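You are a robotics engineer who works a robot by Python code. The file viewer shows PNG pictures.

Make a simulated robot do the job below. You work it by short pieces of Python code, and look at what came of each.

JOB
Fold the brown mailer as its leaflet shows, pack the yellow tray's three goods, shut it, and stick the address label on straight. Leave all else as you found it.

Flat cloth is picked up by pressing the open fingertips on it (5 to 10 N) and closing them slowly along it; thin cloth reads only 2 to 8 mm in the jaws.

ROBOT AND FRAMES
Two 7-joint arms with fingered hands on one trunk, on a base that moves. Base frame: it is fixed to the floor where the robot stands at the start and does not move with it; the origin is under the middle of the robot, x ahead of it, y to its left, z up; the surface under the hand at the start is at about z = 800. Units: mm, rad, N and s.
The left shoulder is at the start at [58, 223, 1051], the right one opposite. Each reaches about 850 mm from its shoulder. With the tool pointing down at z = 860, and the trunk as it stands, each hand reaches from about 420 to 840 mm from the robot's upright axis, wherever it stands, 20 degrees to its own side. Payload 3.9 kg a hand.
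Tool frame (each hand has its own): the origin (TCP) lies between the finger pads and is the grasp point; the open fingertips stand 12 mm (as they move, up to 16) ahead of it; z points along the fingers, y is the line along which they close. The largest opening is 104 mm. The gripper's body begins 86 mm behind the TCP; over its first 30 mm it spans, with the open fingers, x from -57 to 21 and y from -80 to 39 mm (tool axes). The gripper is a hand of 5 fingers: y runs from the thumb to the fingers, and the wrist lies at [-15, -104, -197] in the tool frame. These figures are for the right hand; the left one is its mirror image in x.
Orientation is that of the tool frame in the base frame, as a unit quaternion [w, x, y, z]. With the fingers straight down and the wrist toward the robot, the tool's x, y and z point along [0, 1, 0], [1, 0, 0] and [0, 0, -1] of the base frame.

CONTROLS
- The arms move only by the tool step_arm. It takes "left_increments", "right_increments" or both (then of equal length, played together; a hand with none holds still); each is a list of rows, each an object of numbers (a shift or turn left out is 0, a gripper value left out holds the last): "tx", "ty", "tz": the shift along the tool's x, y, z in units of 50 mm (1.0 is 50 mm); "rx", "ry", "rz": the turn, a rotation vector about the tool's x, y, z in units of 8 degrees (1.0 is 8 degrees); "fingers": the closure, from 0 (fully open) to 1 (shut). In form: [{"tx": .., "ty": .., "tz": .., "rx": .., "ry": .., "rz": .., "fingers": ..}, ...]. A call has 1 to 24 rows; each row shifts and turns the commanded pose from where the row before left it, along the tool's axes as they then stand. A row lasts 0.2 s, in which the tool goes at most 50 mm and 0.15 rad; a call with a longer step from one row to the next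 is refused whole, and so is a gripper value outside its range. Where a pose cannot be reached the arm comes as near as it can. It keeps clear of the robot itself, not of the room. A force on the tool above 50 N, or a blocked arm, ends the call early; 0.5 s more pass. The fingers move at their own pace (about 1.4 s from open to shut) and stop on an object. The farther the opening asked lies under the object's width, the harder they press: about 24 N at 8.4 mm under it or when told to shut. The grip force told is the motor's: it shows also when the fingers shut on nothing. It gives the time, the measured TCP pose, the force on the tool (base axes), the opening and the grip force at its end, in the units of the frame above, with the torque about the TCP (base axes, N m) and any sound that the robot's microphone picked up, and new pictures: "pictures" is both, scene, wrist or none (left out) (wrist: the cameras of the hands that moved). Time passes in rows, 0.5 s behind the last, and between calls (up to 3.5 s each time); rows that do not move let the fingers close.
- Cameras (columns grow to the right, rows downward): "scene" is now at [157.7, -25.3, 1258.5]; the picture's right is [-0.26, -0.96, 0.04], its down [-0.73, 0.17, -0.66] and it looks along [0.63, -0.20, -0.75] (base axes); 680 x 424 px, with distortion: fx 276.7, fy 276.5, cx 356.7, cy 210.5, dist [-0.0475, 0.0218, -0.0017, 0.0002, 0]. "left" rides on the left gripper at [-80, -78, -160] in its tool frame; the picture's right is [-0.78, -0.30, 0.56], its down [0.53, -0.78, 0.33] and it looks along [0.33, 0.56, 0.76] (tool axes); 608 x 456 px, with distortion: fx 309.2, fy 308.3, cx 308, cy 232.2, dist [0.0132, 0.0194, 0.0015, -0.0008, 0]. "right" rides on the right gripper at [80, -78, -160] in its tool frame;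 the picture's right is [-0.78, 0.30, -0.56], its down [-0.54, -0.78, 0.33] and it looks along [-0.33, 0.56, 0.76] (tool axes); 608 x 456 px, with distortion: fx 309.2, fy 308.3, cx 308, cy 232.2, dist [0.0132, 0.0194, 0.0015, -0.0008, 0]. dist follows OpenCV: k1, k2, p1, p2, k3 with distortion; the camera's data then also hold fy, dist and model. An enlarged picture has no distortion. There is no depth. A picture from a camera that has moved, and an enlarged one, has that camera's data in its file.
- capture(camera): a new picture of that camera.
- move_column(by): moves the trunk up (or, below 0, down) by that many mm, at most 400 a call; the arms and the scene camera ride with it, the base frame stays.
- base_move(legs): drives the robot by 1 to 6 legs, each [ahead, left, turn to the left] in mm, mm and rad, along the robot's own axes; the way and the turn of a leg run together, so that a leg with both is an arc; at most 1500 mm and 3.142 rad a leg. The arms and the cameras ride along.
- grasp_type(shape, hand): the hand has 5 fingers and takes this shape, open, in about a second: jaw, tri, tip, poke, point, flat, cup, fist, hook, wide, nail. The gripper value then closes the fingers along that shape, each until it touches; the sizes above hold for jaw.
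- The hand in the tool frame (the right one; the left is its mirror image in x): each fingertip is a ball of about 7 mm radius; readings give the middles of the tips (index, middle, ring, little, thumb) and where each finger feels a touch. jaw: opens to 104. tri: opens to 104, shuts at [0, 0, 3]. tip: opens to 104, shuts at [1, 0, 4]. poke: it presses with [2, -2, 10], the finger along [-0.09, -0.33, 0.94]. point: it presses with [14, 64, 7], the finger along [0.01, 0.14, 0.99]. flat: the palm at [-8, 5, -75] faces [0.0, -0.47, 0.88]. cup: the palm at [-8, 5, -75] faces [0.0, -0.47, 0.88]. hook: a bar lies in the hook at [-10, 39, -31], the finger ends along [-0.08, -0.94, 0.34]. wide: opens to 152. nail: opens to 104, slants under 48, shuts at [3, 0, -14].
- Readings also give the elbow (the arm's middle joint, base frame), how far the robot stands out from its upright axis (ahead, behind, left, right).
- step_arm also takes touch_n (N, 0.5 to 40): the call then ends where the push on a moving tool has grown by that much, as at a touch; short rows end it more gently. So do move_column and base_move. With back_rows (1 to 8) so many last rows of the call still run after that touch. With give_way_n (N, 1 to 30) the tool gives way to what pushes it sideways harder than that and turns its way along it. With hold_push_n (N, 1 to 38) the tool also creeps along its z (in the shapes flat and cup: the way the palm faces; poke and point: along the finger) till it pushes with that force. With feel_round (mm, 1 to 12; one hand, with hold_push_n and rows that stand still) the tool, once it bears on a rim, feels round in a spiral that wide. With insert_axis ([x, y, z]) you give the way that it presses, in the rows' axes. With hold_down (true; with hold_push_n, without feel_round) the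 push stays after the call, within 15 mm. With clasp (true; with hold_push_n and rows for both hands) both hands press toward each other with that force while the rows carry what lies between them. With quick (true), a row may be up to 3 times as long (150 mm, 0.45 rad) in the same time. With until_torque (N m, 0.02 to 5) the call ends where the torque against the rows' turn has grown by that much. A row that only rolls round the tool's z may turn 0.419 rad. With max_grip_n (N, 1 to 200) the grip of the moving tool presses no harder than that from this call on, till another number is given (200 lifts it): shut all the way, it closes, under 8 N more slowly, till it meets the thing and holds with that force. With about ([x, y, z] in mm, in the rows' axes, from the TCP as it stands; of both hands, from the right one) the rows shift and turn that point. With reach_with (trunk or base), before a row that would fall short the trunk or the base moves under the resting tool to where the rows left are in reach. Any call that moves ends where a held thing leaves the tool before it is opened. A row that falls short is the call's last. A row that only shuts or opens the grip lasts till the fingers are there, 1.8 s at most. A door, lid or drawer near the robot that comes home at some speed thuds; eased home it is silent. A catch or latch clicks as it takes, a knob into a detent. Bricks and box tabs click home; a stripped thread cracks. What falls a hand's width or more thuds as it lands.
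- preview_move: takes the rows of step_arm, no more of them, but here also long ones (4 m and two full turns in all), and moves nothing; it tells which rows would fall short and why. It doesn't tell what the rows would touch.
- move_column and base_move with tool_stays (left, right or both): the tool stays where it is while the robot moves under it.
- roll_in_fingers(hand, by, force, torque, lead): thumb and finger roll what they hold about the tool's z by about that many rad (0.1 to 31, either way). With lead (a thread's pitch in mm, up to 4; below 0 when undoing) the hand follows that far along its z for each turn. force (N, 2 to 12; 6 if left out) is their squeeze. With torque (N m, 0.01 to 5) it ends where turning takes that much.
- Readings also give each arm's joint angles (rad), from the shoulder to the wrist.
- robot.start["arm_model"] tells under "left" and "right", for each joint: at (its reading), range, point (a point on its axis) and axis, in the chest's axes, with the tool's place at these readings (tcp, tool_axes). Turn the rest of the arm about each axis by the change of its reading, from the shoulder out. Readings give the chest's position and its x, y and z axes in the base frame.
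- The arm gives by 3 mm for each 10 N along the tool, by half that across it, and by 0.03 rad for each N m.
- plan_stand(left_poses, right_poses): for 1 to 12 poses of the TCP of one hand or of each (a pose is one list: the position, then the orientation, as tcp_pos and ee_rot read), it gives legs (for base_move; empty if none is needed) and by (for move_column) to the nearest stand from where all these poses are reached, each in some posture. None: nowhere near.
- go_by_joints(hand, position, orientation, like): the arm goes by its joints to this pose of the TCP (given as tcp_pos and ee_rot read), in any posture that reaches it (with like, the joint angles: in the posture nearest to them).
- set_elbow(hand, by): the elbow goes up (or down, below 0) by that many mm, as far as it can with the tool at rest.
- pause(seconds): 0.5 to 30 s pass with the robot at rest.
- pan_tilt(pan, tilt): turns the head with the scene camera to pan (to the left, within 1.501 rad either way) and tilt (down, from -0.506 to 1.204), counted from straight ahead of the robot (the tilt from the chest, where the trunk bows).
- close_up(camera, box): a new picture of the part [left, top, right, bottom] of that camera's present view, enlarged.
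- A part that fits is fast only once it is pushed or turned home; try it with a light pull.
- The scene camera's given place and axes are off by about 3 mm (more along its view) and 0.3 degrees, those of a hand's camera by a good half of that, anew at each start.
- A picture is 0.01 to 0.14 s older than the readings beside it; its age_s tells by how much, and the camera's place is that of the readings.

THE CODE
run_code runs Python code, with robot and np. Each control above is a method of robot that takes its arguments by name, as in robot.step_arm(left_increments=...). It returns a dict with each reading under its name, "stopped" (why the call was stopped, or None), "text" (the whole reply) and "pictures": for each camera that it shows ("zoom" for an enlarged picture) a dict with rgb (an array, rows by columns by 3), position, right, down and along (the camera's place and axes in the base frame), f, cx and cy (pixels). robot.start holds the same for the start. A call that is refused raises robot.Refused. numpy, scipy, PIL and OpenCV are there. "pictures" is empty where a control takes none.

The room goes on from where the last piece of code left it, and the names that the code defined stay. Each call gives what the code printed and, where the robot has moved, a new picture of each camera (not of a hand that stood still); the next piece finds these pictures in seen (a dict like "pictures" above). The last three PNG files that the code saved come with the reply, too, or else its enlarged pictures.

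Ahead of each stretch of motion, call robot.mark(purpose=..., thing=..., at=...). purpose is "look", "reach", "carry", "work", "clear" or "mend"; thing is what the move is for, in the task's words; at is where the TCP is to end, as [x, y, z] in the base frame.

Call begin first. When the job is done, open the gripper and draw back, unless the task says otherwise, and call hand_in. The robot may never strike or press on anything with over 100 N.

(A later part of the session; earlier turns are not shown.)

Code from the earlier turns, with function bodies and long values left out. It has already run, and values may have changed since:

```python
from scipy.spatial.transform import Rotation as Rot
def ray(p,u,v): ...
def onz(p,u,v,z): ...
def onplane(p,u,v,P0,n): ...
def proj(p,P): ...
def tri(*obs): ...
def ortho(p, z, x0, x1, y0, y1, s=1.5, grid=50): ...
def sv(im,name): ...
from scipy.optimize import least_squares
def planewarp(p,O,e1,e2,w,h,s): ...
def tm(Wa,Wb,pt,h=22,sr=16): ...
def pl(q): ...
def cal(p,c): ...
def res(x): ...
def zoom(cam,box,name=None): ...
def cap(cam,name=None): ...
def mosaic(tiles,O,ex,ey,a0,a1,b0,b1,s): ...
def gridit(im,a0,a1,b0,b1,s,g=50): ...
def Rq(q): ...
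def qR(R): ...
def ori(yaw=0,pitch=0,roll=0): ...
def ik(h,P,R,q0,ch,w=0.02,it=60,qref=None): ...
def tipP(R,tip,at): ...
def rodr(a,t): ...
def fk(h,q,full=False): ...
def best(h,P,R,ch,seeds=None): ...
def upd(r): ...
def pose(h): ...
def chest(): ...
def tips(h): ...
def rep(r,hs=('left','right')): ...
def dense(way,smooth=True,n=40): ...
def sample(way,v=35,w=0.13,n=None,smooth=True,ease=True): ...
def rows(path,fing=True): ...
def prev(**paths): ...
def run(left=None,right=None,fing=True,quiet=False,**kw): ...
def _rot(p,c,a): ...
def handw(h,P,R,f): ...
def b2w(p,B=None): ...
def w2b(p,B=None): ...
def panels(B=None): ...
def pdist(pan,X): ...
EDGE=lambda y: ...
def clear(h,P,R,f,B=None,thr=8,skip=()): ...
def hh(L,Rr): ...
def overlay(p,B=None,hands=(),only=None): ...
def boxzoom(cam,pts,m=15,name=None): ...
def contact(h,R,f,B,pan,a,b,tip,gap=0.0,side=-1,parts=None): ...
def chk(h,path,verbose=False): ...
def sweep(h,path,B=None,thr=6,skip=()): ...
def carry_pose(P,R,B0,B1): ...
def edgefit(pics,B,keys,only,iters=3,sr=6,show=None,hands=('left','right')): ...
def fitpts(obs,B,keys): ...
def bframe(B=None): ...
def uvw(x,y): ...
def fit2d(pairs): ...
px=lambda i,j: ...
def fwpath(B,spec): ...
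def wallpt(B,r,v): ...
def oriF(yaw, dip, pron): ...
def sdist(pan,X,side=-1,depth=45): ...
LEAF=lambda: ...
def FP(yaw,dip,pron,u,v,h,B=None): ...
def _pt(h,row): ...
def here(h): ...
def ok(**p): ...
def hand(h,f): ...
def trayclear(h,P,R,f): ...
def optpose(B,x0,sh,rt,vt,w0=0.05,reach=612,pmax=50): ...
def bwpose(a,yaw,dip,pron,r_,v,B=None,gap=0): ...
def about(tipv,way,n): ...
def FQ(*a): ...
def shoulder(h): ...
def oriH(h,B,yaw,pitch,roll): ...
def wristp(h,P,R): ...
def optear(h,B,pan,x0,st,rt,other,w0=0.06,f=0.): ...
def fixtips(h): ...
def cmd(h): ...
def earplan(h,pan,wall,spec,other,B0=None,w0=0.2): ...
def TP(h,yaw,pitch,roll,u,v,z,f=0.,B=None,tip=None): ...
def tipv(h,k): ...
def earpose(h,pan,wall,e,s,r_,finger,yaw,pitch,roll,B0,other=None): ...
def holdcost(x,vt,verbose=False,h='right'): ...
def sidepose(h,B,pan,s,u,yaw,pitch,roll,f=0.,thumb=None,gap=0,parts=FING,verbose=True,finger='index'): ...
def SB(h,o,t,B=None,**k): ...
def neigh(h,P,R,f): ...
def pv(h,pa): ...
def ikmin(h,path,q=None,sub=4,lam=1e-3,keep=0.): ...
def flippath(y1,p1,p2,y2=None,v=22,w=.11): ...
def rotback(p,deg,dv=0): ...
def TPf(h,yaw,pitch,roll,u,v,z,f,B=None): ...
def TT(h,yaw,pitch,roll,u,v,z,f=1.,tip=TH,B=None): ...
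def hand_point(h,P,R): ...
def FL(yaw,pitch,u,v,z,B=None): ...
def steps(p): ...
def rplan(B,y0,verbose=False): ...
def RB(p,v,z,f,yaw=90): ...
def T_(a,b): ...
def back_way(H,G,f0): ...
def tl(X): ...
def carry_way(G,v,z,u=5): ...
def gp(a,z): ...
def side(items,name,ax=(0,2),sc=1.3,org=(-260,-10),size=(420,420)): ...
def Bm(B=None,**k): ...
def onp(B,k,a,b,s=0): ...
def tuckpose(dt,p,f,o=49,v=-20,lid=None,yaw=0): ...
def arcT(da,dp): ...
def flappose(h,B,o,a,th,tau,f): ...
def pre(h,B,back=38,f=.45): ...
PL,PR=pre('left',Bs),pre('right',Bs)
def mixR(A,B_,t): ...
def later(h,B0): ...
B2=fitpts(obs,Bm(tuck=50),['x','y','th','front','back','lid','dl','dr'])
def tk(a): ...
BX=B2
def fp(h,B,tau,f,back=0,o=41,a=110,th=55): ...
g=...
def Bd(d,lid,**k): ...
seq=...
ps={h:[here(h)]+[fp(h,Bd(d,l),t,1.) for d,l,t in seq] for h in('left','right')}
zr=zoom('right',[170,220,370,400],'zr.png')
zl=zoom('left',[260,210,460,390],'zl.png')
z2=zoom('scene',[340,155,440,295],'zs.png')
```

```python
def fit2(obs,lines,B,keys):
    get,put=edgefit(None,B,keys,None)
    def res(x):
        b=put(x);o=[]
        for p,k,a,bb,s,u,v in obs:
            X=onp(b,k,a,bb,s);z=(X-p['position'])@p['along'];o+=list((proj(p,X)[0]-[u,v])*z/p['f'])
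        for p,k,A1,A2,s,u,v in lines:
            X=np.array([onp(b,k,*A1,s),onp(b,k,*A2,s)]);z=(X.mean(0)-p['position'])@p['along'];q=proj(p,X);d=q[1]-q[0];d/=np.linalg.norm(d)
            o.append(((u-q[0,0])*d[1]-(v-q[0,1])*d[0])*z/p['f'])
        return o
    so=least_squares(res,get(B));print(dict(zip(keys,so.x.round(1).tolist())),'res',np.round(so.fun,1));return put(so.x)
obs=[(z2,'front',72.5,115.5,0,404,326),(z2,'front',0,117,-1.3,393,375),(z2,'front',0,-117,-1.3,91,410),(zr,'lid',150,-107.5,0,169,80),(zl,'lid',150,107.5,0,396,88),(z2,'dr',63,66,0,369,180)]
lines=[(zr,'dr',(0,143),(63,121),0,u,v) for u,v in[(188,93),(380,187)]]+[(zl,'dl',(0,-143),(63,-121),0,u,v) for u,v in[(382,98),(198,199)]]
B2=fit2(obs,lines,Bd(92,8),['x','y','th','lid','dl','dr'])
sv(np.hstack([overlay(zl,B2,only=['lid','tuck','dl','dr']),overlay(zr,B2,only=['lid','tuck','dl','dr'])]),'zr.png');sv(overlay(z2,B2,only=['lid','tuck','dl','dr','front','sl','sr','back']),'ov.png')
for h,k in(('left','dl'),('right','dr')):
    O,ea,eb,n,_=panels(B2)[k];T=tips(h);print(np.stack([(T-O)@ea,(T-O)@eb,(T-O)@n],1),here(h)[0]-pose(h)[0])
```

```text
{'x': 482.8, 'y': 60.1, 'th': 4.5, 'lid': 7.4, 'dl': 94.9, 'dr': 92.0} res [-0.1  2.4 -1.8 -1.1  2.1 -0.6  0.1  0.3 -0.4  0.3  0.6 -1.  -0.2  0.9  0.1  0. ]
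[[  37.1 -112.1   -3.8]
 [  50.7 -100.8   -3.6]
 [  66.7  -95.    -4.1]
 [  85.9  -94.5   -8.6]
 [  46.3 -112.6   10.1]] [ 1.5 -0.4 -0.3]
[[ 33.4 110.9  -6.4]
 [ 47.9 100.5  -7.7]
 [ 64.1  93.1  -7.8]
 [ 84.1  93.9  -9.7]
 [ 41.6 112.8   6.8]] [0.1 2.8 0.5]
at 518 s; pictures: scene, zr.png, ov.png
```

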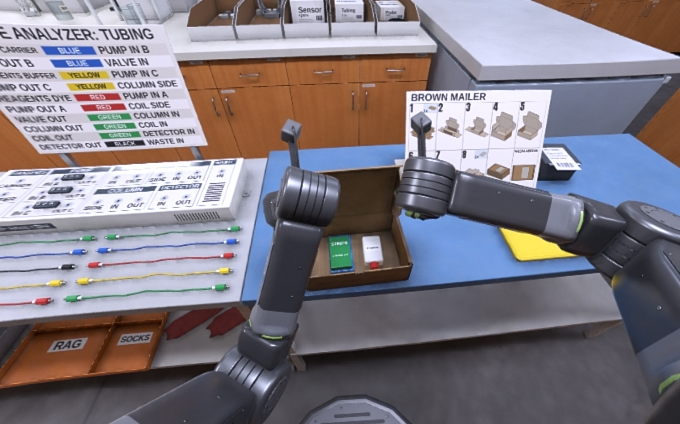

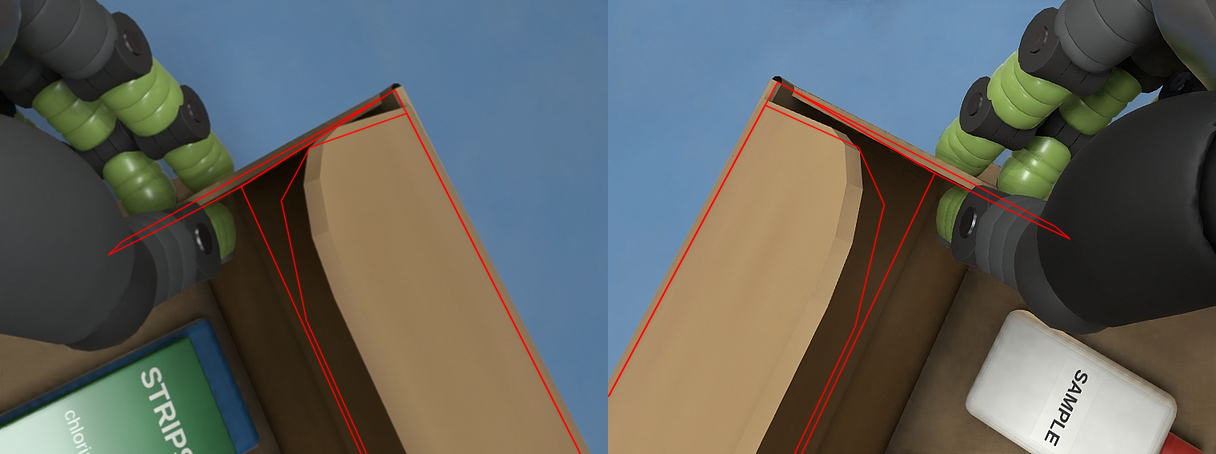

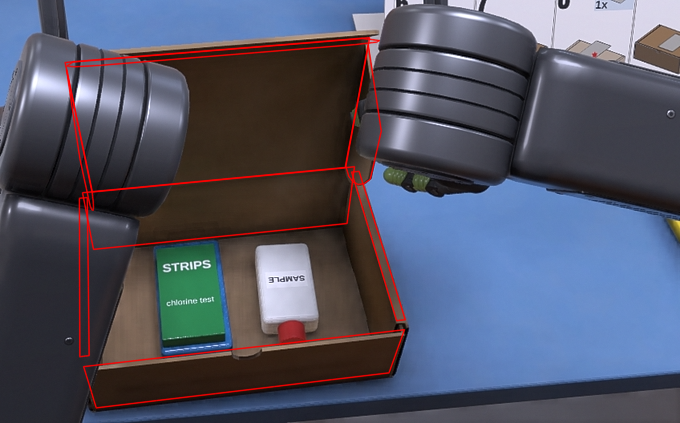

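```python
BX=B2;BX['tuck']=44
Ol,_,ebl,_,_=panels(BX)['lid'];Vb=bframe(BX)[1][:,1]
HH={h:here(h) for h in('left','right')}
def lidrot(h,da,inw,dn,spin=0):
    P,R,_=HH[h];Ra=Rot.from_rotvec(-ebl*np.radians(da)).as_matrix();Rb=Rot.from_rotvec(-ebl*np.radians(da-spin)).as_matrix()
    t=np.array([0,0,3.]);X=Ol+Ra@(P+R@t-Ol)+Vb*inw*(1 if h=='right' else -1)-[0,0,dn]
    return (X-Rb@R@t,Rb@R,1.)
das=[(2,1,.5),(6,2,1.5),(11,2.5,2),(16,2.5,2),(21,2.5,2),(26,2.5,2),(31,2.5,2),(35,2.5,2),(37,2.5,2)]
ps={h:[HH[h]]+[lidrot(h,da,i*(1.2 if h=='right' else .7),dn,da*.1) for da,i,dn in das] for h in HH}
for h in ps: sweep(h,ps[h][-1:],Bd(97,44.5),12,skip=('dr','dl'))
print(hh(ps['left'][-1],ps['right'][-1]))
print(robot.preview_move(left_increments=rows(ps['left'],False),right_increments=rows(ps['right'],False))['text'])
print(ikmin('right',ps['right'])[::3].round(2).tolist(),ikmin('left',ps['left'])[::3].round(2).tolist())
```

```text
left near {'efl': (6.8, 'little', 0), 'ol': (4.5, 'little', 0), 'sl': (4.2, 'little', 0), 'il': (4.2, 'little', 0)}
right near {'efr': (7.8, 'little', 0), 'orr': (5.3, 'little', 0), 'sr': (5.1, 'little', 0), 'ir': (5.1, 'little', 0)}
(52, 'wrist', 'wrist')
every row is in reach
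left fingertips at the last pose, as now bent (base frame): [[455.0, 164.0, 932.0], [450.0, 163.0, 914.0], [441.0, 161.0, 900.0], [427.0, 162.0, 888.0], [449.0, 149.0, 928.0]]
right fingertips at the last pose, as now bent (base frame): [[474.0, -48.0, 934.0], [468.0, -49.0, 916.0], [460.0, -49.0, 900.0], [445.0, -51.0, 889.0], [465.0, -36.0, 930.0]]
[[1.25, 0.64, -1.31, 2.05, 0.61, -1.77, 2.89], [1.14, 0.68, -1.38, 2.18, 0.33, -1.76, 3.0], [0.82, 0.69, -1.33, 2.24, -0.18, -1.71, 3.0], [0.54, 0.67, -1.22, 2.2, -0.56, -1.56, 3.0]] [[0.51, -0.2, -0.47, 1.99, -0.6, -2.0, 1.96], [0.35, -0.12, -0.59, 2.1, -0.69, -1.84, 2.09], [0.16, 0.01, -0.73, 2.14, -0.85, -1.58, 2.35], [0.07, 0.11, -0.81, 2.09, -1.03, -1.41, 2.6]]
at 518 s; pictures: scene
```

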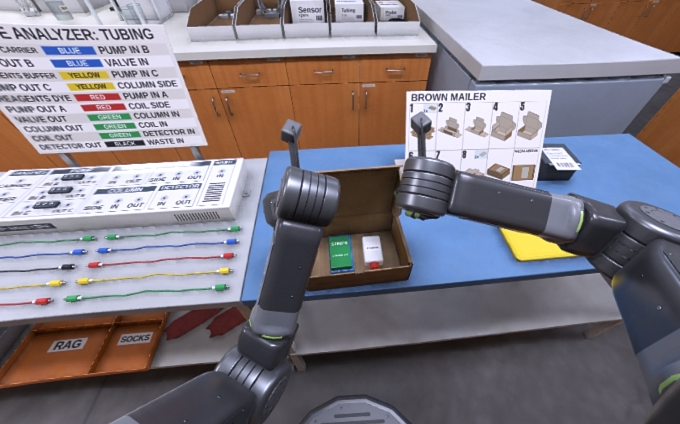

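```python
robot.mark(purpose='work',thing="mailer's lid",at=ps['right'][-1][0].round().tolist())
r=run(**ps,touch_n=9)
zr=cap('right');zl=cap('left')
z2=zoom('scene',[270,170,440,305],'zs.png');sv(overlay(z2,Bd(96,44.5),only=['lid','tuck','dl','dr','front','sl','sr','back']),'ov.png')
```

```text
t 521.4 stopped: None
left [446.6 161.7 929.6] F [-0.9, 4.8, 1.1] M [0.06, -0.08, 0.23] w 0.7 q [0.15, 0.18, -0.89, 2.1, -0.98, -1.52, 2.66]
right [465.6 -49.1 929.6] F [-0.3, -5.2, 2.3] M [-0.1, -0.12, -0.31] w 0.2 q [0.55, 0.66, -1.24, 2.2, -0.57, -1.59, 3.01]
  | left_touch: [[-6.1, 1.5, 6.6], [11.4, 3.5, 9.1], [25.1, -0.7, 2.9], -, [-0.7, -7.3, -5.5]]
  | right_touch: [[7.6, -0.7, 6.8], [-13.1, 0.7, 8.7], [-27.5, 0.0, 2.8], -, [1.0, -9.3, -7.0]]
  | left joints allow a turn about the tool's z of: [3.142, -1.047]
  | right joints allow a turn about the tool's z of: [1.745, -6.109]
at 521 s; pictures: scene, right, left, zs.png, ov.png
```

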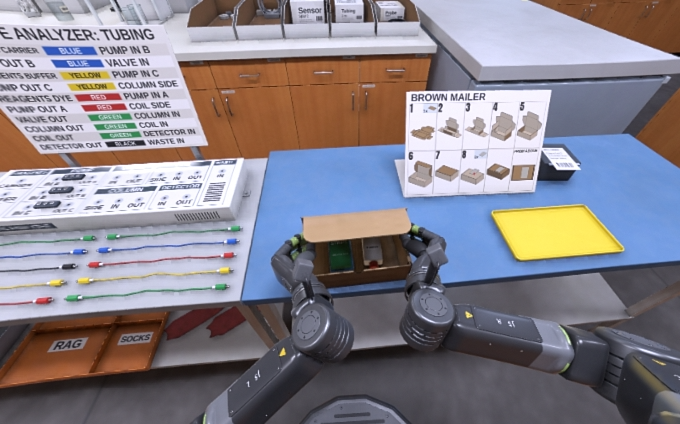

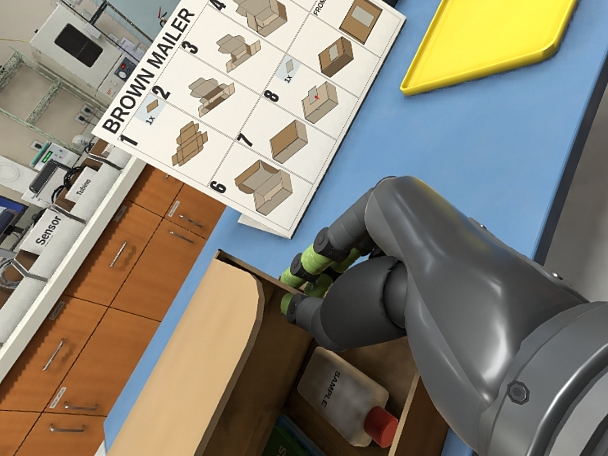

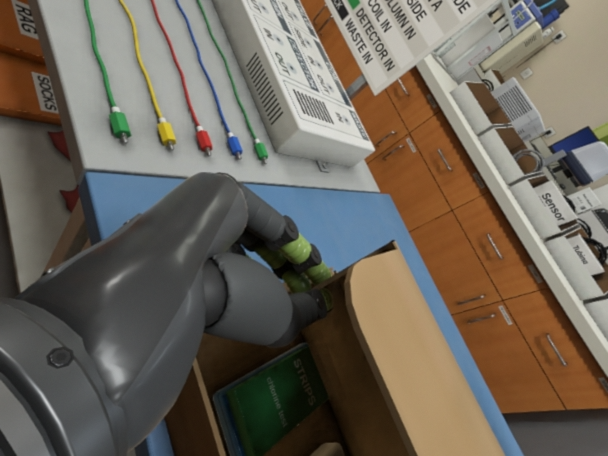

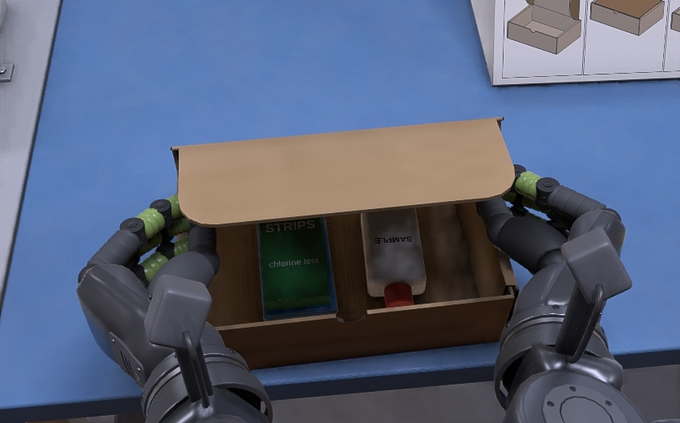

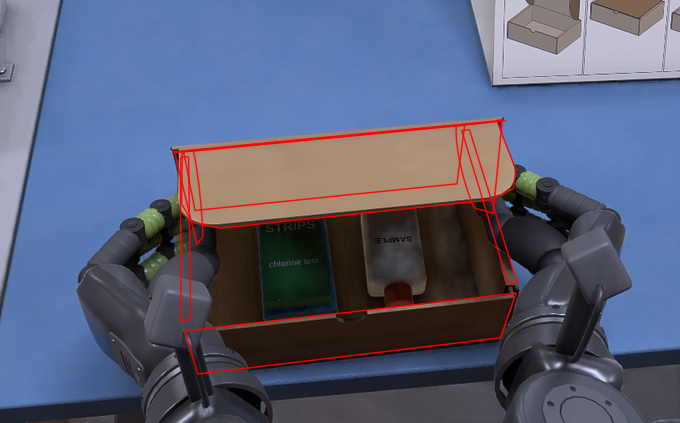

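```python
BX=Bd(94,44.5);BX['tuck']=44
TH=np.array([0,-8,3.])
def thumbpose(yaw,p,X,f,B=None):
    R=ori((B or BX)['th']+yaw,p,0);return (X-R@np.array([0,-8-52*(1-f),2.5]),R,f)
HRh=thumbpose(0,22,b2w([-38,8,258]),.55)
for yaw,p,ro in[(88,20,0),(88,30,-8),(88,30,8)]:
    Lb=TPf('left',yaw,p,ro,90,0,55,.35)
    print(yaw,p,ro,clear('left',*Lb,Bd(90,30),15),ik('left',Lb[0],Lb[1],[.9,.5,-.8,1.2,1.3,-1.,-.5],chest())[:4],np.linalg.norm(wristp(Lb[0],Lb[1],'left')-shoulder('left')) if False else '')
print(ik('right',HRh[0],HRh[1],[1.1,.3,-.9,1.9,.2,-1.7,1.],chest()))
```

```text
88 20 0 {'back': (-3.0, 'thumb'), 'lid': (-3.0, 'thumb'), 'ebl': (9.5, 'thumb'), 'dl': (2.6, 'thumb'), 'ol': (12.0, 'thumb'), 'sl': (9.2, 'thumb'), 'il': (9.2, 'thumb')} (array([ 0.9,  0.3, -0.7,  0.9,  1.6, -1.2, -1.3]), np.float64(2.4962712317618486e-13), np.float64(1.5698036287077987e-14), np.float64(0.6609892723997614)) 
88 30 -8 {'floor': (13.0, 'thumb'), 'back': (-17.3, 'thumb'), 'lid': (-18.0, 'thumb'), 'ebl': (-1.6, 'thumb'), 'dl': (-11.0, 'thumb'), 'ol': (0.0, 'thumb'), 'sl': (-5.1, 'thumb'), 'il': (-5.1, 'thumb'), 'table': (7.0, 'thumb')} (array([ 0.8,  0.3, -0.6,  1. ,  1.7, -1.1, -1.4]), np.float64(2.574675893923972e-13), np.float64(1.523078775929999e-14), np.float64(0.6758505465321325)) 
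88 30 8 {'floor': (11.7, 'thumb'), 'back': (-0.2, 'thumb'), 'lid': (-0.2, 'thumb'), 'ebl': (6.3, 'thumb'), 'dl': (2.2, 'thumb'), 'ol': (9.0, 'thumb'), 'sl': (8.7, 'thumb'), 'il': (8.7, 'thumb'), 'table': (5.5, 'thumb')} (array([ 1. ,  0.1, -0.6,  0.5,  1.8, -1.4, -1.5]), np.float64(1.302446348448666e-13), np.float64(1.6144621155237794e-14), np.float64(0.48848471560892115)) 
(array([ 1.7,  0.4, -1.6,  2.2,  0.7, -1.6,  1.6]), np.float64(7.160723346098895e-14), np.float64(2.633750546323995e-14), np.float64(0.36324304047017675), array([ 326.4, -263.3, 1223.2]))
at 521 s; pictures: none, as the robot has not moved
```

```python
import itertools
res=[];Bl=[Bd(90,l) for l in(28,60,88)];sh=shoulder('left')
for yaw,p,ro,f,v,zz in itertools.product((45,60,72,88),(0,12,25,38),(-12,0,12),(0,.2),(20,45,65),(55,)):
    Lb=TPf('left',yaw,p,ro,88.5,v,zz,f);d=np.linalg.norm(wristp('left',*Lb[:2])-sh)
    if d>592: continue
    X,rr,nm=handw('left',*Lb);m=~np.isin(nm,['index','middle'])
    c=min((pdist(pn,X[m])-rr[m]).min() for B in Bl[:1] for k,pn in panels(B).items() if k in('back','lid','dl','ol','sl'))
    ci=min((pdist(pn,X[~m])-rr[~m]).min() for k,pn in panels(Bl[0]).items() if k in('back','lid','dl','ol','sl'))
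    tz=(X[:,2]-rr).min()-800.5
    if c>2 and ci>-2.5 and tz>10: res.append((v,round(d),yaw,p,ro,f,round(c,1),round(ci,1),round(tz)))
for x in sorted(res)[:40]: print(x)
```

```text
(20, 567, 88, 0, 0, 0, np.float64(5.2), np.float64(-1.5), 47)
(20, 571, 88, 12, 0, 0, np.float64(3.3), np.float64(-1.8), 24)
(45, 515, 60, 12, 12, 0, np.float64(4.6), np.float64(-0.7), 23)
(45, 519, 72, 12, 0, 0.2, np.float64(3.9), np.float64(-2.3), 29)
(45, 520, 60, 12, 12, 0.2, np.float64(5.2), np.float64(0.9), 27)
(45, 520, 72, 0, 0, 0, np.float64(5.8), np.float64(-1.8), 47)
(45, 523, 60, 0, 12, 0, np.float64(5.2), np.float64(1.2), 43)
(45, 556, 72, 12, 12, 0, np.float64(17.3), np.float64(0.8), 23)
(45, 558, 72, 0, 12, 0, np.float64(14.8), np.float64(1.2), 43)
(45, 559, 72, 12, 12, 0.2, np.float64(12.2), np.float64(1.2), 27)
(45, 562, 72, 0, 12, 0.2, np.float64(9.2), np.float64(1.2), 43)
(45, 563, 88, 0, 0, 0, np.float64(19.6), np.float64(-1.5), 47)
(45, 565, 88, 0, 0, 0.2, np.float64(15.0), np.float64(-1.4), 47)
(45, 569, 88, 12, 0, 0, np.float64(15.4), np.float64(-1.8), 24)
(45, 569, 88, 12, 0, 0.2, np.float64(16.6), np.float64(-1.6), 29)
(65, 481, 45, 0, 12, 0, np.float64(6.0), np.float64(0.7), 43)
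(65, 487, 60, 0, 0, 0, np.float64(2.6), np.float64(-2.0), 47)
(65, 489, 45, 0, 12, 0.2, np.float64(7.3), np.float64(1.2), 43)
(65, 493, 60, 0, 0, 0.2, np.float64(5.4), np.float64(-0.6), 47)
(65, 515, 60, 12, 12, 0, np.float64(9.6), np.float64(-0.7), 23)
(65, 517, 72, 0, 0, 0, np.float64(11.4), np.float64(-1.8), 47)
(65, 518, 72, 12, 0, 0.2, np.float64(6.1), np.float64(-2.3), 29)
(65, 519, 60, 12, 12, 0.2, np.float64(12.7), np.float64(0.9), 27)
(65, 521, 60, 0, 12, 0, np.float64(18.2), np.float64(1.2), 43)
(65, 522, 72, 0, 0, 0.2, np.float64(14.3), np.float64(-0.9), 47)
(65, 527, 60, 0, 12, 0.2, np.float64(17.0), np.float64(1.2), 43)
(65, 555, 72, 12, 12, 0, np.float64(19.3), np.float64(0.8), 23)
(65, 556, 72, 0, 12, 0, np.float64(26.1), np.float64(1.2), 43)
(65, 558, 72, 12, 12, 0.2, np.float64(21.6), np.float64(1.2), 27)
(65, 560, 72, 0, 12, 0.2, np.float64(25.3), np.float64(1.2), 43)
(65, 561, 88, 0, 0, 0, np.float64(19.6), np.float64(-1.5), 47)
(65, 563, 88, 0, 0, 0.2, np.float64(19.9), np.float64(-1.4), 47)
(65, 568, 88, 12, 0, 0.2, np.float64(16.6), np.float64(-1.6), 29)
(65, 569, 88, 12, 0, 0, np.float64(16.3), np.float64(-1.8), 24)
at 521 s; pictures: none, as the robot has not moved
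```

```python
HL,HR=here('left'),here('right')
Lb=TPf('left',88,4,2,99,0,56,.3)
HRh=thumbpose(0,22,b2w([-38,22,256]),.55)
def out(H,sg,b,o,up,f): return (H[0]-H[1][:,2]*b+Vb*sg*o+[0,0,up],H[1],f)
relL=[HL,out(HL,1,0,1,1,.78),out(HL,1,0,3,2,.66),out(HL,1,6,4,4,.62),out(HL,1,20,4,7,.62)]
relR=[HR,out(HR,-1,0,1,1,.78),out(HR,-1,0,3,2,.66),out(HR,-1,6,4,4,.62),out(HR,-1,20,4,7,.62)]
wL=[relL[-1],out(HL,1,45,8,10,.62),(b2w([-75,175,150]),mixR(HL[1],Lb[1],.25),.55),(b2w([10,190,150]),mixR(HL[1],Lb[1],.65),.45),(b2w([95,150,135]),mixR(HL[1],Lb[1],.95),.35),(b2w([112,75,105]),Lb[1],.3),(Lb[0]+[3,4,18],Lb[1],.3),Lb]
wR=[relR[-1],out(HR,-1,45,8,10,.62),(b2w([-92,-165,165]),mixR(HR[1],HRh[1],.2),.6),(b2w([-72,-150,245]),mixR(HR[1],HRh[1],.6),.55),(b2w([-30,-70,285]),mixR(HR[1],HRh[1],.92),.55),HRh]
n=max(len(sample(w,v=32,w=.125)) for w in(wL,wR))-1
paL=relL[:-1]+sample(wL,n=n);paR=relR[:-1]+sample(wR,n=n);print(len(paL))
for l in(44,26):
    sweep('left',paL[3:],Bd(90,l),9);sweep('right',paR[3:],Bd(90,l),9)
print(min(hh(a,b) for a,b in zip(paL,paR)))
print(robot.preview_move(left_increments=rows(paL,False)[:24],right_increments=rows(paR,False)[:24])['text'][:300])
print(ikmin('right',paR)[::3].round(1),ikmin('left',paL)[::3].round(1))
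```

```text
34
left near {}
right near {}
left near {'lid': (0.1, 'cam', 30), 'tuck': (5.6, 'cam', 30), 'dl': (0.9, 'cam', 30)}
right near {}
(52, 'wrist', 'wrist')
right hand would fall short: row 10, 11, 12, 13, 14, 15, 16, 17, 18, 19, 20, 21, 22 (row 10: joint 4 at its end (1 is at the shoulder); short by 3.0 mm and 0.017 rad; another posture of the arm reaches the last pose; with reach_with the robot looks for a place from which the rows are in reach)
left 
[[ 0.5  0.7 -1.2  2.2 -0.6 -1.6  3. ]
 [ 0.5  0.7 -1.2  2.2 -0.6 -1.6  3. ]
 [ 0.5  0.8 -1.2  2.4 -0.6 -1.6  3. ]
 [ 0.5  1.  -1.2  2.5 -0.5 -1.5  2.9]
 [ 0.6  1.1 -1.2  2.5 -0.4 -1.5  2.7]
 [ 0.7  1.1 -1.2  2.5 -0.2 -1.5  2.4]
 [ 0.9  1.1 -1.2  2.5  0.  -1.5  2.2]
 [ 1.1  1.1 -1.1  2.5  0.3 -1.5  1.9]
 [ 1.2  0.9 -1.1  2.5  0.4 -1.6  1.7]
 [ 1.4  0.7 -1.2  2.4  0.5 -1.7  1.5]
 [ 1.4  0.5 -1.3  2.2  0.5 -1.7  1.4]
 [ 1.4  0.4 -1.3  2.1  0.5 -1.8  1.4]] [[ 0.2  0.2 -0.9  2.1 -1.  -1.5  2.7]
 [ 0.1  0.2 -0.9  2.1 -1.  -1.5  2.6]
 [ 0.1  0.3 -0.9  2.3 -1.  -1.5  2.6]
 [ 0.1  0.7 -0.9  2.4 -0.8 -1.3  2.6]
 [ 0.1  1.  -0.9  2.4 -0.8 -0.9  2.6]
 [ 0.2  1.2 -0.9  2.3 -0.7 -0.6  2.6]
 [ 0.6  1.3 -1.1  2.1 -0.5 -0.1  2.3]
 [ 1.3  1.2 -1.7  1.9 -0.5  0.2  2.2]
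 [ 1.5  1.  -1.8  1.6 -0.6  0.5  2.2]
 [ 1.6  0.7 -1.8  1.3 -0.7  0.8  2.1]
 [ 1.6  0.4 -1.8  1.  -0.7  1.   2. ]
 [ 1.5  0.3 -1.8  0.9 -0.8  0.9  1.9]]
at 521 s; pictures: scene
```

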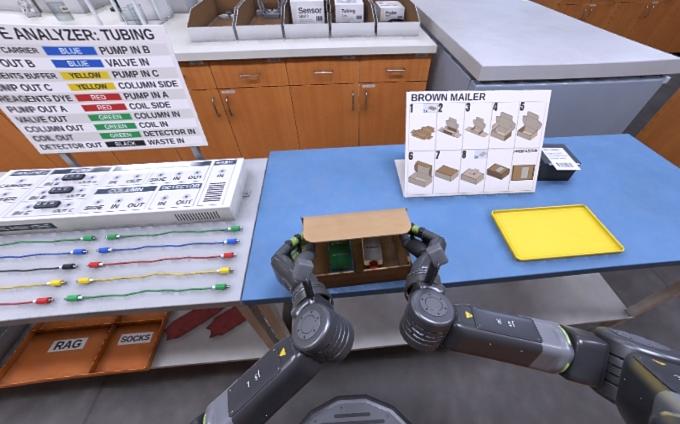

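```python
Lb=TPf('left',88,6,5,99,12,56,.3)
wL=[relL[-1],out(HL,1,42,10,10,.62),(b2w([-62,180,148]),mixR(HL[1],Lb[1],.2),.55),(b2w([20,200,148]),mixR(HL[1],Lb[1],.65),.45),(b2w([102,160,132]),mixR(HL[1],Lb[1],.95),.35),(b2w([116,90,100]),Lb[1],.3),(Lb[0]+[4,5,16],Lb[1],.3),Lb]
wR=[relR[-1],out(HR,-1,40,10,10,.62),(b2w([-62,-178,150]),mixR(HR[1],HRh[1],.08),.6),(b2w([-15,-190,205]),mixR(HR[1],HRh[1],.45),.55),(b2w([0,-140,268]),mixR(HR[1],HRh[1],.8),.55),(b2w([-2,-50,285]),mixR(HR[1],HRh[1],.97),.55),HRh]
n=max(len(sample(w,v=36,w=.135)) for w in(wL,wR))-1
paL=relL[:-1]+sample(wL,n=n);paR=relR[:-1]+sample(wR,n=n);print(len(paL),[round(np.degrees((Rot.from_matrix(a).inv()*Rot.from_matrix(b)).magnitude())) for a,b in[(HL[1],Lb[1]),(HR[1],HRh[1])]])
for l in(44,26):
    sweep('left',paL[3:],Bd(90,l),9);sweep('right',paR[3:],Bd(90,l),9)
print(min(hh(a,b) for a,b in zip(paL,paR)),hh(paL[-1],paR[-1]))
t=robot.preview_move(left_increments=rows(paL[::2]+paL[-1:],False),right_increments=rows(paR[::2]+paR[-1:],False))['text'];print(t[:700])
print(ikmin('right',paR)[::3].round(1),ikmin('left',paL)[::3].round(1))
```

```text
31 [166, 98]
left near {}
right near {}
left near {}
right near {}
(52, 'wrist', 'wrist') (109, 'cam', 'index')
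every row is in reach
left fingertips at the last pose, as now bent (base frame): [[577.0, 118.0, 852.0], [593.0, 118.0, 851.0], [610.0, 122.0, 853.0], [626.0, 126.0, 863.0], [581.0, 132.0, 851.0]]
right fingertips at the last pose, as now bent (base frame): [[475.0, 89.0, 1068.0], [478.0, 71.0, 1070.0], [477.0, 54.0, 1072.0], [472.0, 38.0, 1083.0], [462.0, 81.0, 1064.0]]
[[ 0.5  0.7 -1.2  2.2 -0.6 -1.6  3. ]
 [ 0.5  0.7 -1.2  2.2 -0.6 -1.6  3. ]
 [ 0.5  0.8 -1.2  2.4 -0.6 -1.6  3. ]
 [ 0.6  1.  -1.2  2.4 -0.4 -1.4  2.9]
 [ 0.7  1.1 -1.2  2.4 -0.2 -1.3  2.6]
 [ 0.9  1.1 -1.2  2.4 -0.  -1.2  2.3]
 [ 1.1  1.1 -1.2  2.4  0.2 -1.2  2. ]
 [ 1.2  1.  -1.2  2.3  0.4 -1.4  1.7]
 [ 1.4  0.8 -1.2  2.3  0.5 -1.5  1.5]
 [ 1.5  0.6 -1.3  2.2  0.6 -1.7  1.4]
 [ 1.5  0.4 -1.4  2.1  0.5 -1.8  1.5]] [[ 0.2  0.2 -0.9  2.1 -1.  -1.5  2.7]
 [ 0.1  0.2 -0.9  2.1 -1.  -1.5  2.6]
 [ 0.1  0.4 -0.9  2.3 -0.9 -1.5  2.6]
 [ 0.1  0.8 -0.8  2.4 -0.8 -1.1  2.6]
 [ 0.1  1.1 -0.8  2.3 -0.7 -0.7  2.7]
 [ 0.3  1.2 -0.8  2.2 -0.7 -0.3  2.6]
 [ 0.8  1.2 -1.1  1.9 -0.7  0.2  2.5]
 [ 1.   1.1 -1.2  1.6 -0.9  0.6  2.4]
 [ 1.2  0.8 -1.3  1.3 -1.   1.   2.2]
 [ 1.3  0.5 -1.3  0.9 -1.1  1.2  2. ]
 [ 1.3  0.3 -1.4  0.8 -1.1  1.1  2. ]]
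at 521 s; pictures: scene
```

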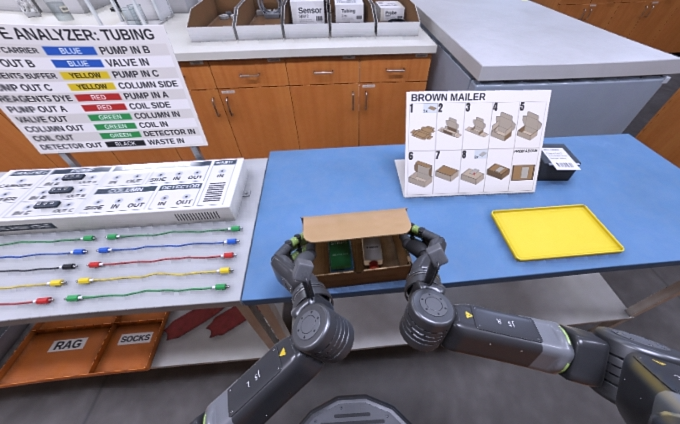

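```python
print([wristp('left',*p[:2]).round().tolist() for p in paL[::4]])
print([handw('left',*p)[0][:,2].min().round() for p in paL[::3]])
robot.mark(purpose='clear',thing="mailer's dust flaps",at=paR[6][0].round().tolist())
r=run(left=paL[:7],right=paR[:7],max_grip_n=200)
zr=cap('right');zl=cap('left')
z2=zoom('scene',[270,170,440,305],'zs.png');sv(overlay(z2,Bd(90,44.5),only=['lid','tuck','dl','dr','front','sl','sr','back']),'ov.png')
```

```text
[[236.0, 116.0, 978.0], [217.0, 126.0, 989.0], [187.0, 244.0, 981.0], [218.0, 345.0, 982.0], [305.0, 415.0, 1006.0], [413.0, 443.0, 1048.0], [532.0, 408.0, 1088.0], [607.0, 295.0, 1087.0]]
[np.float64(882.0), np.float64(884.0), np.float64(902.0), np.float64(911.0), np.float64(923.0), np.float64(925.0), np.float64(922.0), np.float64(922.0), np.float64(919.0), np.float64(906.0), np.float64(842.0)]
t 523.8 stopped: None
left [408.9 197.7 947. ] F [0.6, -0.5, -0.5] M [0.03, 0.0, -0.02] w 39.9 q [0.06, 0.42, -0.9, 2.33, -0.93, -1.46, 2.6]
right [434.2 -82.9 946.8] F [0.3, 0.8, -0.1] M [-0.01, 0.01, -0.02] w 37.4 q [0.28, 0.74, -0.97, 2.37, -0.61, -1.48, 2.84]
  | left joints allow a turn about the tool's z of: [6.109, -1.571]
  | right joints allow a turn about the tool's z of: [1.745, -3.84]
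at 524 s; pictures: scene, right, left, zs.png, ov.png
```

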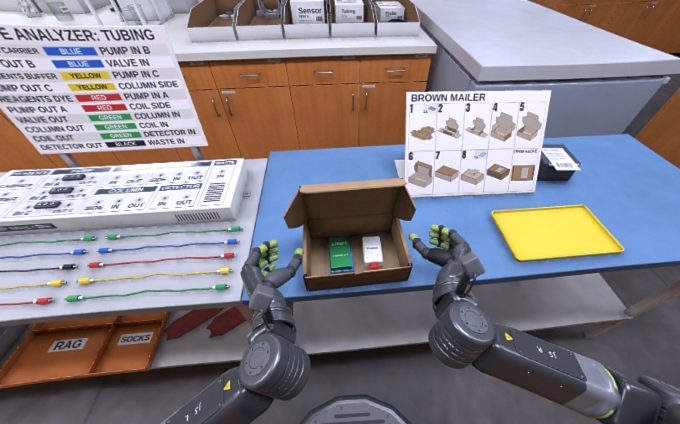

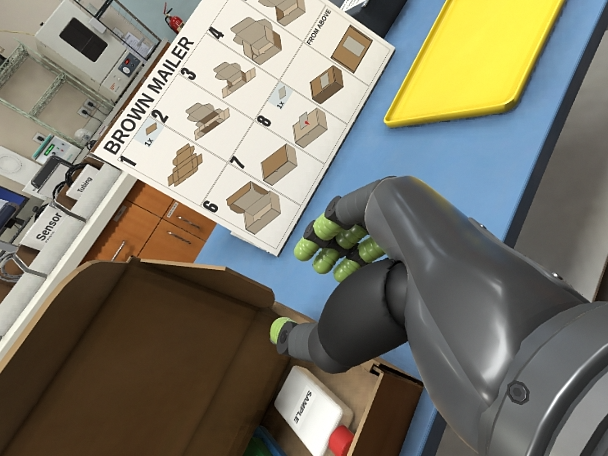

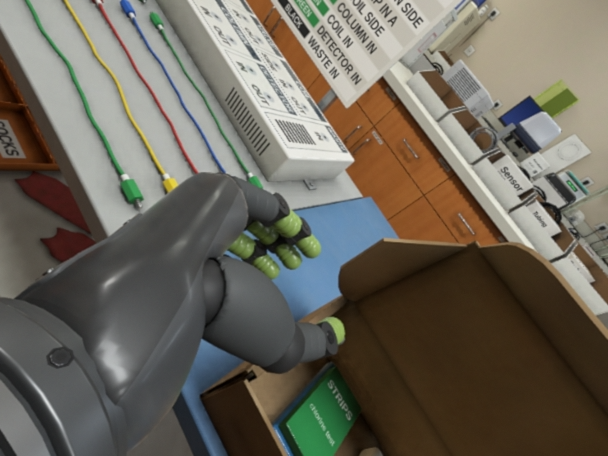

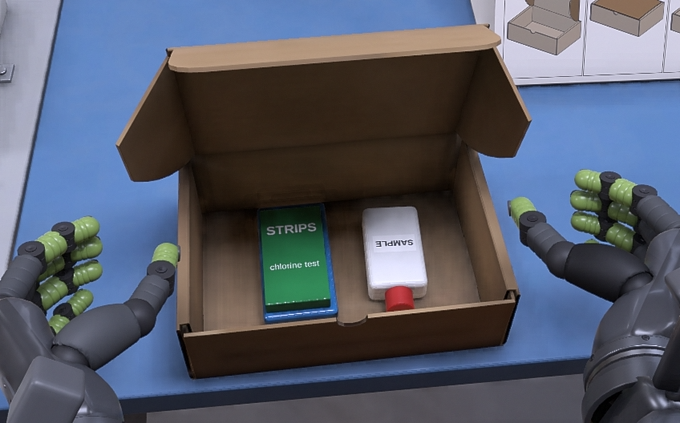

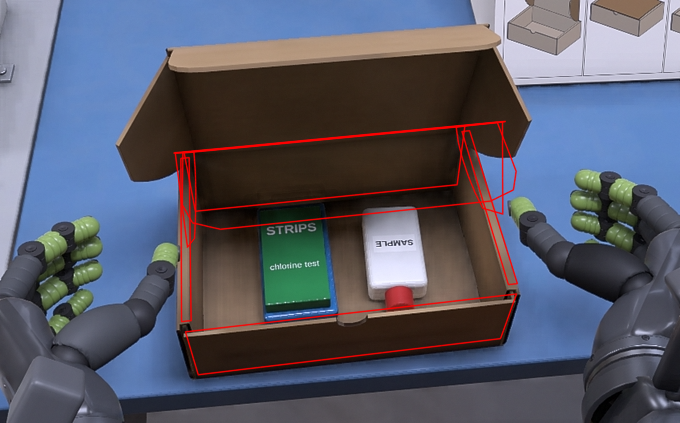

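```python
obs=[(z2,'front',72.5,-115.5,0,184,333),(z2,'front',72.5,115.5,0,519,296),(z2,'front',0,-117,-1.3,194,377),(z2,'front',0,117,-1.3,504,344),
(z2,'lid',150,107.5,0,168,49),(z2,'lid',150,-107.5,0,489,26),(z2,'dl',63,-121,0,117,146),(z2,'dl',63,-66,0,132,180),(z2,'dr',63,121,0,530,121),(z2,'dr',63,66,0,514,156),
(zr,'dr',63,121,0,226,268),(zr,'dr',63,66,0,273,291),(zl,'dl',63,-121,0,384,240),(zl,'dl',63,-66,0,340,267),(zl,'lid',150,107.5,0,473,243),(zr,'lid',150,-107.5,0,133,258)]
B2=fit2(obs,[(z2,'tuck',(67,-70),(67,70),0,340,58)],Bd(55,15),['x','y','th','front','back','lid','dl','dr','tuck'])
sv(overlay(z2,B2,only=['lid','tuck','dl','dr','front','sl','sr','back','il','ir']),'ov.png')
z3=zoom('left',[290,240,410,350],'zl.png');z4=zoom('scene',[372,195,424,245],'zs.png')
```

```text
{'x': 480.2, 'y': 59.8, 'th': 4.1, 'front': 86.5, 'back': 84.7, 'lid': 21.3, 'dl': 52.8, 'dr': 69.3, 'tuck': 41.9} res [ 0.2 -0.2 -1.9  0.7  0.9  0.9 -0.8 -0.3 -0.2  2.2  0.9  0.6  0.  -0.   0.3 -0.5  0.8  0.1 -0.2 -0.5  0.3  0.9 -2.  -0.5 -0.7 -0.1  1.5  0.1  1.9 -0.1 -0.9
 -0.4 -0. ]
at 524 s; pictures: ov.png, zl.png, zs.png
```

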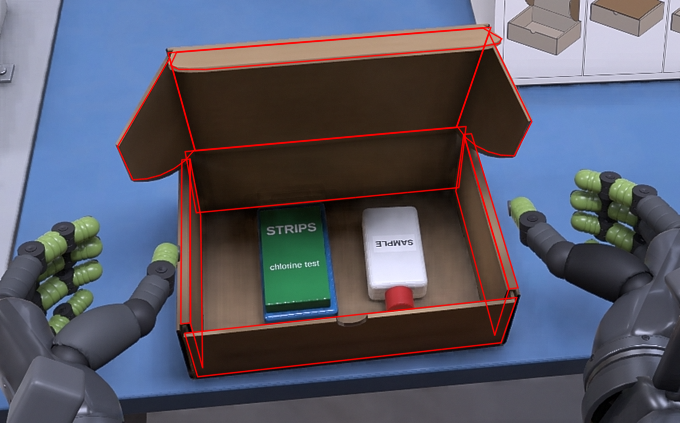

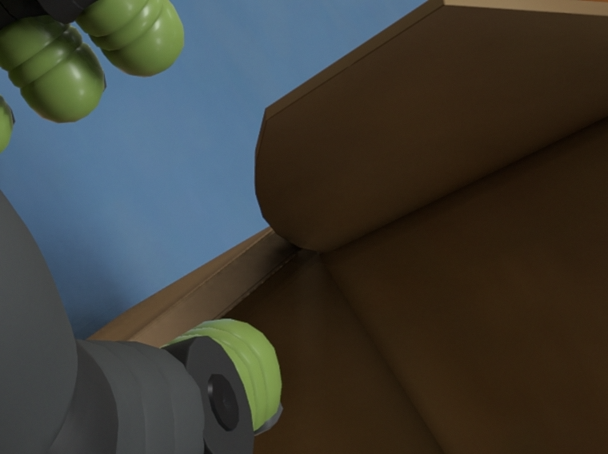

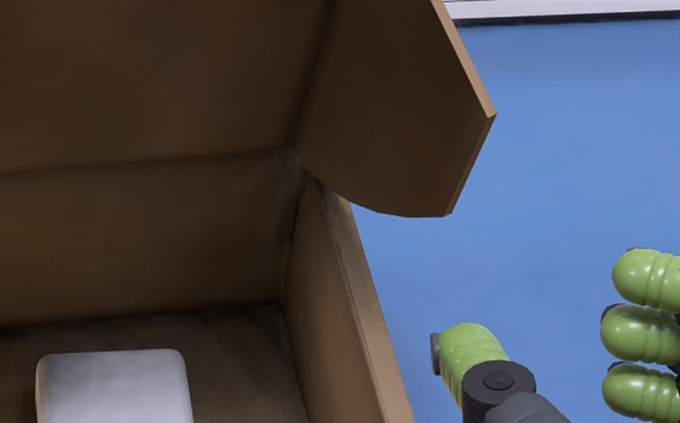

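```python
BX=B2
HL,HR=here('left'),here('right');Vb=bframe(BX)[1][:,1]
def tuckthumb(B,p,f,o=44,v=22,gap=0):
    return thumbpose(0,p,onp(B,'tuck',o,v,-8.3-gap),f,B)
def leftflap(B,o=42,a=98,gap=0,pitch=40,f=.65,yaw=88):
    X=w2b(onp(B,'dl',o,-a,-8.5-gap),B);return TPf('left',yaw,pitch,0,*X,f,B)
HRh=tuckthumb(BX,10,.55,gap=16);Lh=leftflap(BX,gap=14)
print(w2b(HRh[0]),w2b(Lh[0]),clear('right',*HRh,BX,20),clear('left',*Lh,BX,20))
wL=[HL,(b2w([-52,178,152]),mixR(HL[1],Lh[1],.15),.62),(b2w([-15,198,152]),mixR(HL[1],Lh[1],.65),.64),Lh]
wR=[HR,(b2w([-50,-180,160]),mixR(HR[1],HRh[1],.08),.6),(b2w([-5,-205,220]),mixR(HR[1],HRh[1],.42),.55),(b2w([35,-150,285]),mixR(HR[1],HRh[1],.8),.55),(b2w([50,-55,292]),mixR(HR[1],HRh[1],.97),.55),HRh]
n=max(len(sample(w,v=36,w=.135)) for w in(wL,wR))-1
paL=sample(wL,n=n);paR=sample(wR,n=n);print(n)
sweep('left',paL,BX,14);sweep('right',paR,BX,14)
Bf=Bm(tuck=100,dl=88)
G=tuckthumb(Bf,6,.58);print(clear('right',*G,Bf,8),clear('left',*leftflap(Bf),Bf,8),hh(leftflap(Bf),G))
t=robot.preview_move(left_increments=rows(paL+[leftflap(Bf)],False),right_increments=rows(paR+[G],False))['text'];print(t[:500])
print(ikmin('right',paR+[G])[::3].round(1),ikmin('left',paL)[::3].round(1))
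side([(BX,[('right',HRh),('left',Lh)]),(Bf,[('right',G),('left',leftflap(Bf))])],'side.png',sc=1.2,size=(400,480),org=(-200,-10))
```

```text
[ 47.8  22.  269.7] [ 42.3 172.2 148.5] {'tuck': (15.5, 'thumb')} {'dl': (12.2, 'index')}
19
left near {'dl': (12.2, 'index', 19)}
right near {}
{'lid': (4.7, 'middle'), 'tuck': (0.8, 'thumb')} {'lid': (5.2, 'ring'), 'dl': (-0.9, 'index')} (83, 'middle', 'index')
every row is in reach
left fingertips at the last pose, as now bent (base frame): [[488.0, 176.0, 957.0], [505.0, 177.0, 958.0], [522.0, 181.0, 961.0], [535.0, 189.0, 972.0], [489.0, 220.0, 922.0]]
right fingertips at the last pose, as now bent (base frame): [[533.0, 91.0, 1011.0], [535.0, 74.0, 1011.0], [535.0, 58.0, 1014.0], [537.0, 43.0, 1027.0], [479.0, 82.0, 1006.0]]
[[ 0.3  0.7 -1.   2.4 -0.6 -1.5  2.8]
 [ 0.4  1.  -0.9  2.4 -0.3 -1.3  2.7]
 [ 0.6  1.1 -0.9  2.4  0.1 -1.2  2.3]
 [ 0.9  1.1 -0.9  2.3  0.5 -1.2  1.8]
 [ 1.2  0.9 -1.   2.1  0.7 -1.4  1.4]
 [ 1.4  0.6 -1.1  2.   0.8 -1.6  1.2]
 [ 1.5  0.3 -1.2  1.8  0.7 -1.7  1.2]] [[ 0.1  0.4 -0.9  2.3 -0.9 -1.5  2.6]
 [ 0.1  0.8 -0.9  2.3 -0.9 -1.1  2.7]
 [ 0.1  1.  -0.8  2.2 -1.2 -0.8  2.9]
 [ 0.2  1.2 -0.8  2.1 -1.7 -0.5  3. ]
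 [ 1.1  1.2 -1.8  1.9 -2.1 -0.6  3. ]
 [ 1.9  0.9 -2.6  1.7 -2.  -1.   3. ]
 [ 2.1  0.7 -2.6  1.6 -2.1 -1.1  3. ]]
at 524 s; pictures: scene, side.png
```

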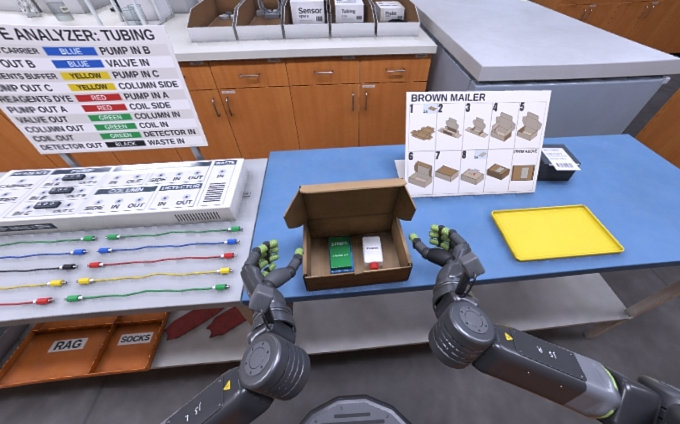

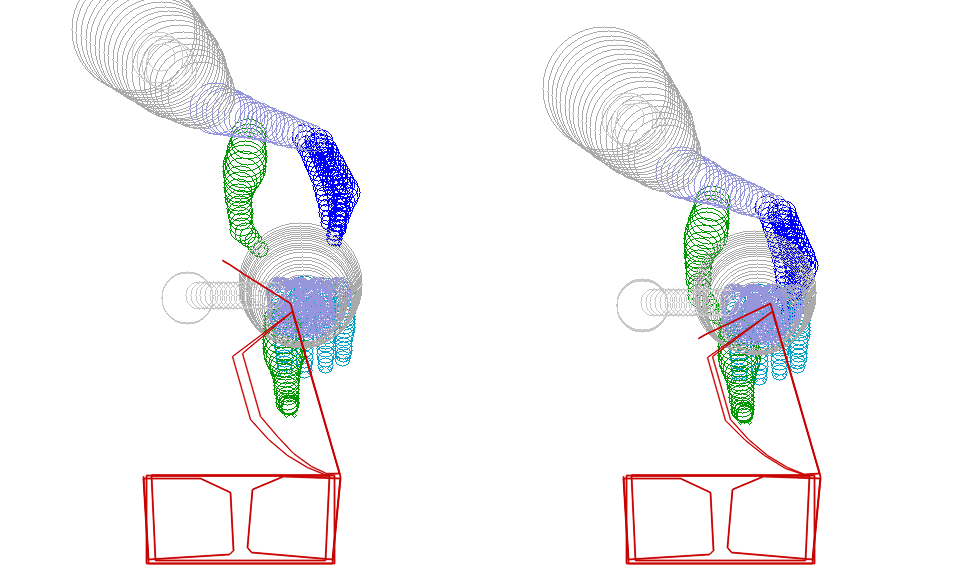

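```python
def leftflap(B,o=42,a=98,gap=0,f=.7,R=None):
    R=RLF if R is None else R
    X=onp(B,'dl',o,-a,-8.5-gap);return (X-R@(tipv('left','index')-[0,52*f,0]),R,f)
for t_ in(.3,.55):
    RLF=mixR(flappose('left',Bd(0,0),41,110,35,0,1)[1],oriH('left',BX,88,48,0),t_)
    Lh=leftflap(BX,gap=14)
    wL=[HL,(b2w([-52,178,155]),mixR(HL[1],PL[1],.15),.62),(b2w([-12,196,165]),mixR(mixR(HL[1],PL[1],.75),RLF,.25),.66),Lh]
    paL=sample(wL,n=n);sweep('left',paL,BX,14)
    print(RLF.round(2),clear('left',*leftflap(Bf),Bf,8),clear('left',*leftflap(Bd(90,48)),Bd(90,48),8),max(np.degrees(np.linalg.norm([r_['rx'],r_['ry'],r_['rz']]))*8*np.pi/180 for r_ in rows(paL)))
    print(ikmin('left',paL)[::3].round(1))
```

```text
left near {}
[[ 0.4  0.9  0. ]
 [ 0.6 -0.2 -0.8]
 [-0.7  0.3 -0.6]] {'dl': (-1.7, 'index')} {'dl': (-1.8, 'index')} 4.96250572900425
[[ 0.1  0.4 -0.9  2.3 -0.9 -1.5  2.6]
 [ 0.1  0.7 -0.8  2.4 -0.7 -1.3  2.5]
 [ 0.2  0.9 -0.8  2.4 -0.4 -1.1  2.4]
 [ 0.3  1.1 -0.8  2.4 -0.2 -0.9  2.3]
 [ 0.5  1.2 -0.9  2.3  0.1 -0.7  2. ]
 [ 0.8  1.2 -1.1  2.1  0.4 -0.3  1.7]
 [ 1.6  1.1 -2.   1.9  0.8  0.2  1.4]]
left near {'dl': (13.4, 'index', 19)}
[[ 0.7  0.7  0. ]
 [ 0.5 -0.4 -0.8]
 [-0.5  0.6 -0.6]] {'dl': (-1.9, 'index')} {'dl': (-1.9, 'index')} 5.9136229252802375
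[[ 0.1  0.4 -0.9  2.3 -0.9 -1.5  2.6]
 [ 0.1  0.7 -0.8  2.4 -0.6 -1.3  2.5]
 [ 0.2  1.  -0.8  2.4 -0.4 -1.   2.4]
 [ 0.3  1.2 -0.8  2.3 -0.2 -0.7  2.3]
 [ 0.6  1.2 -0.9  2.2  0.  -0.4  2. ]
 [ 0.9  1.2 -1.3  2.   0.1  0.   1.8]
 [ 1.1  1.1 -1.5  1.7  0.   0.4  1.8]]
at 524 s; pictures: none, as the robot has not moved
```

```python
RLF=oriH('left',BX,15,12,26)
Lh=leftflap(BX,gap=14,f=.6)
wL=[HL,(b2w([-52,178,155]),mixR(HL[1],RLF,.12),.62),(b2w([-20,190,165]),mixR(HL[1],RLF,.7),.6),Lh]
paL=sample(wL,n=n);sweep('left',paL,BX,14)
print(RLF.round(2),clear('left',*leftflap(Bf,f=.6),Bf,8),clear('left',*leftflap(Bd(90,50),f=.6),Bd(90,50),8),hh(leftflap(Bf,f=.6),G),min(hh(a,b) for a,b in zip(paL,paR)))
print(ikmin('left',paL+[leftflap(Bf,f=.6),leftflap(Bd(90,50),f=.6)])[::3].round(1))
t=robot.preview_move(left_increments=rows(paL+[leftflap(Bf,f=.6)],False),right_increments=rows(paR+[G],False))['text'];print(t[:100])
```

```text
left near {}
[[ 0.3  1.   0.1]
 [ 0.9 -0.2 -0.5]
 [-0.4  0.2 -0.9]] {'dl': (-0.9, 'index')} {'dl': (-0.9, 'index')} (49, 'cam', 'cam') (95, 'cam', 'cam')
[[ 0.1  0.4 -0.9  2.3 -0.9 -1.5  2.6]
 [ 0.1  0.7 -0.8  2.4 -0.7 -1.3  2.5]
 [ 0.2  0.9 -0.8  2.4 -0.5 -1.2  2.4]
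 [ 0.3  1.1 -0.8  2.4 -0.2 -1.   2.3]
 [ 0.5  1.2 -0.9  2.4  0.1 -0.8  2. ]
 [ 0.8  1.2 -1.   2.2  0.5 -0.7  1.6]
 [ 1.   1.1 -1.2  2.1  0.8 -0.7  1.1]
 [ 0.9  1.  -1.2  2.2  0.5 -0.8  1.3]]
every row is in reach
left fingertips at the last pose, as now bent (base frame): [[487.0, 178.0, 95
at 524 s; pictures: scene
```

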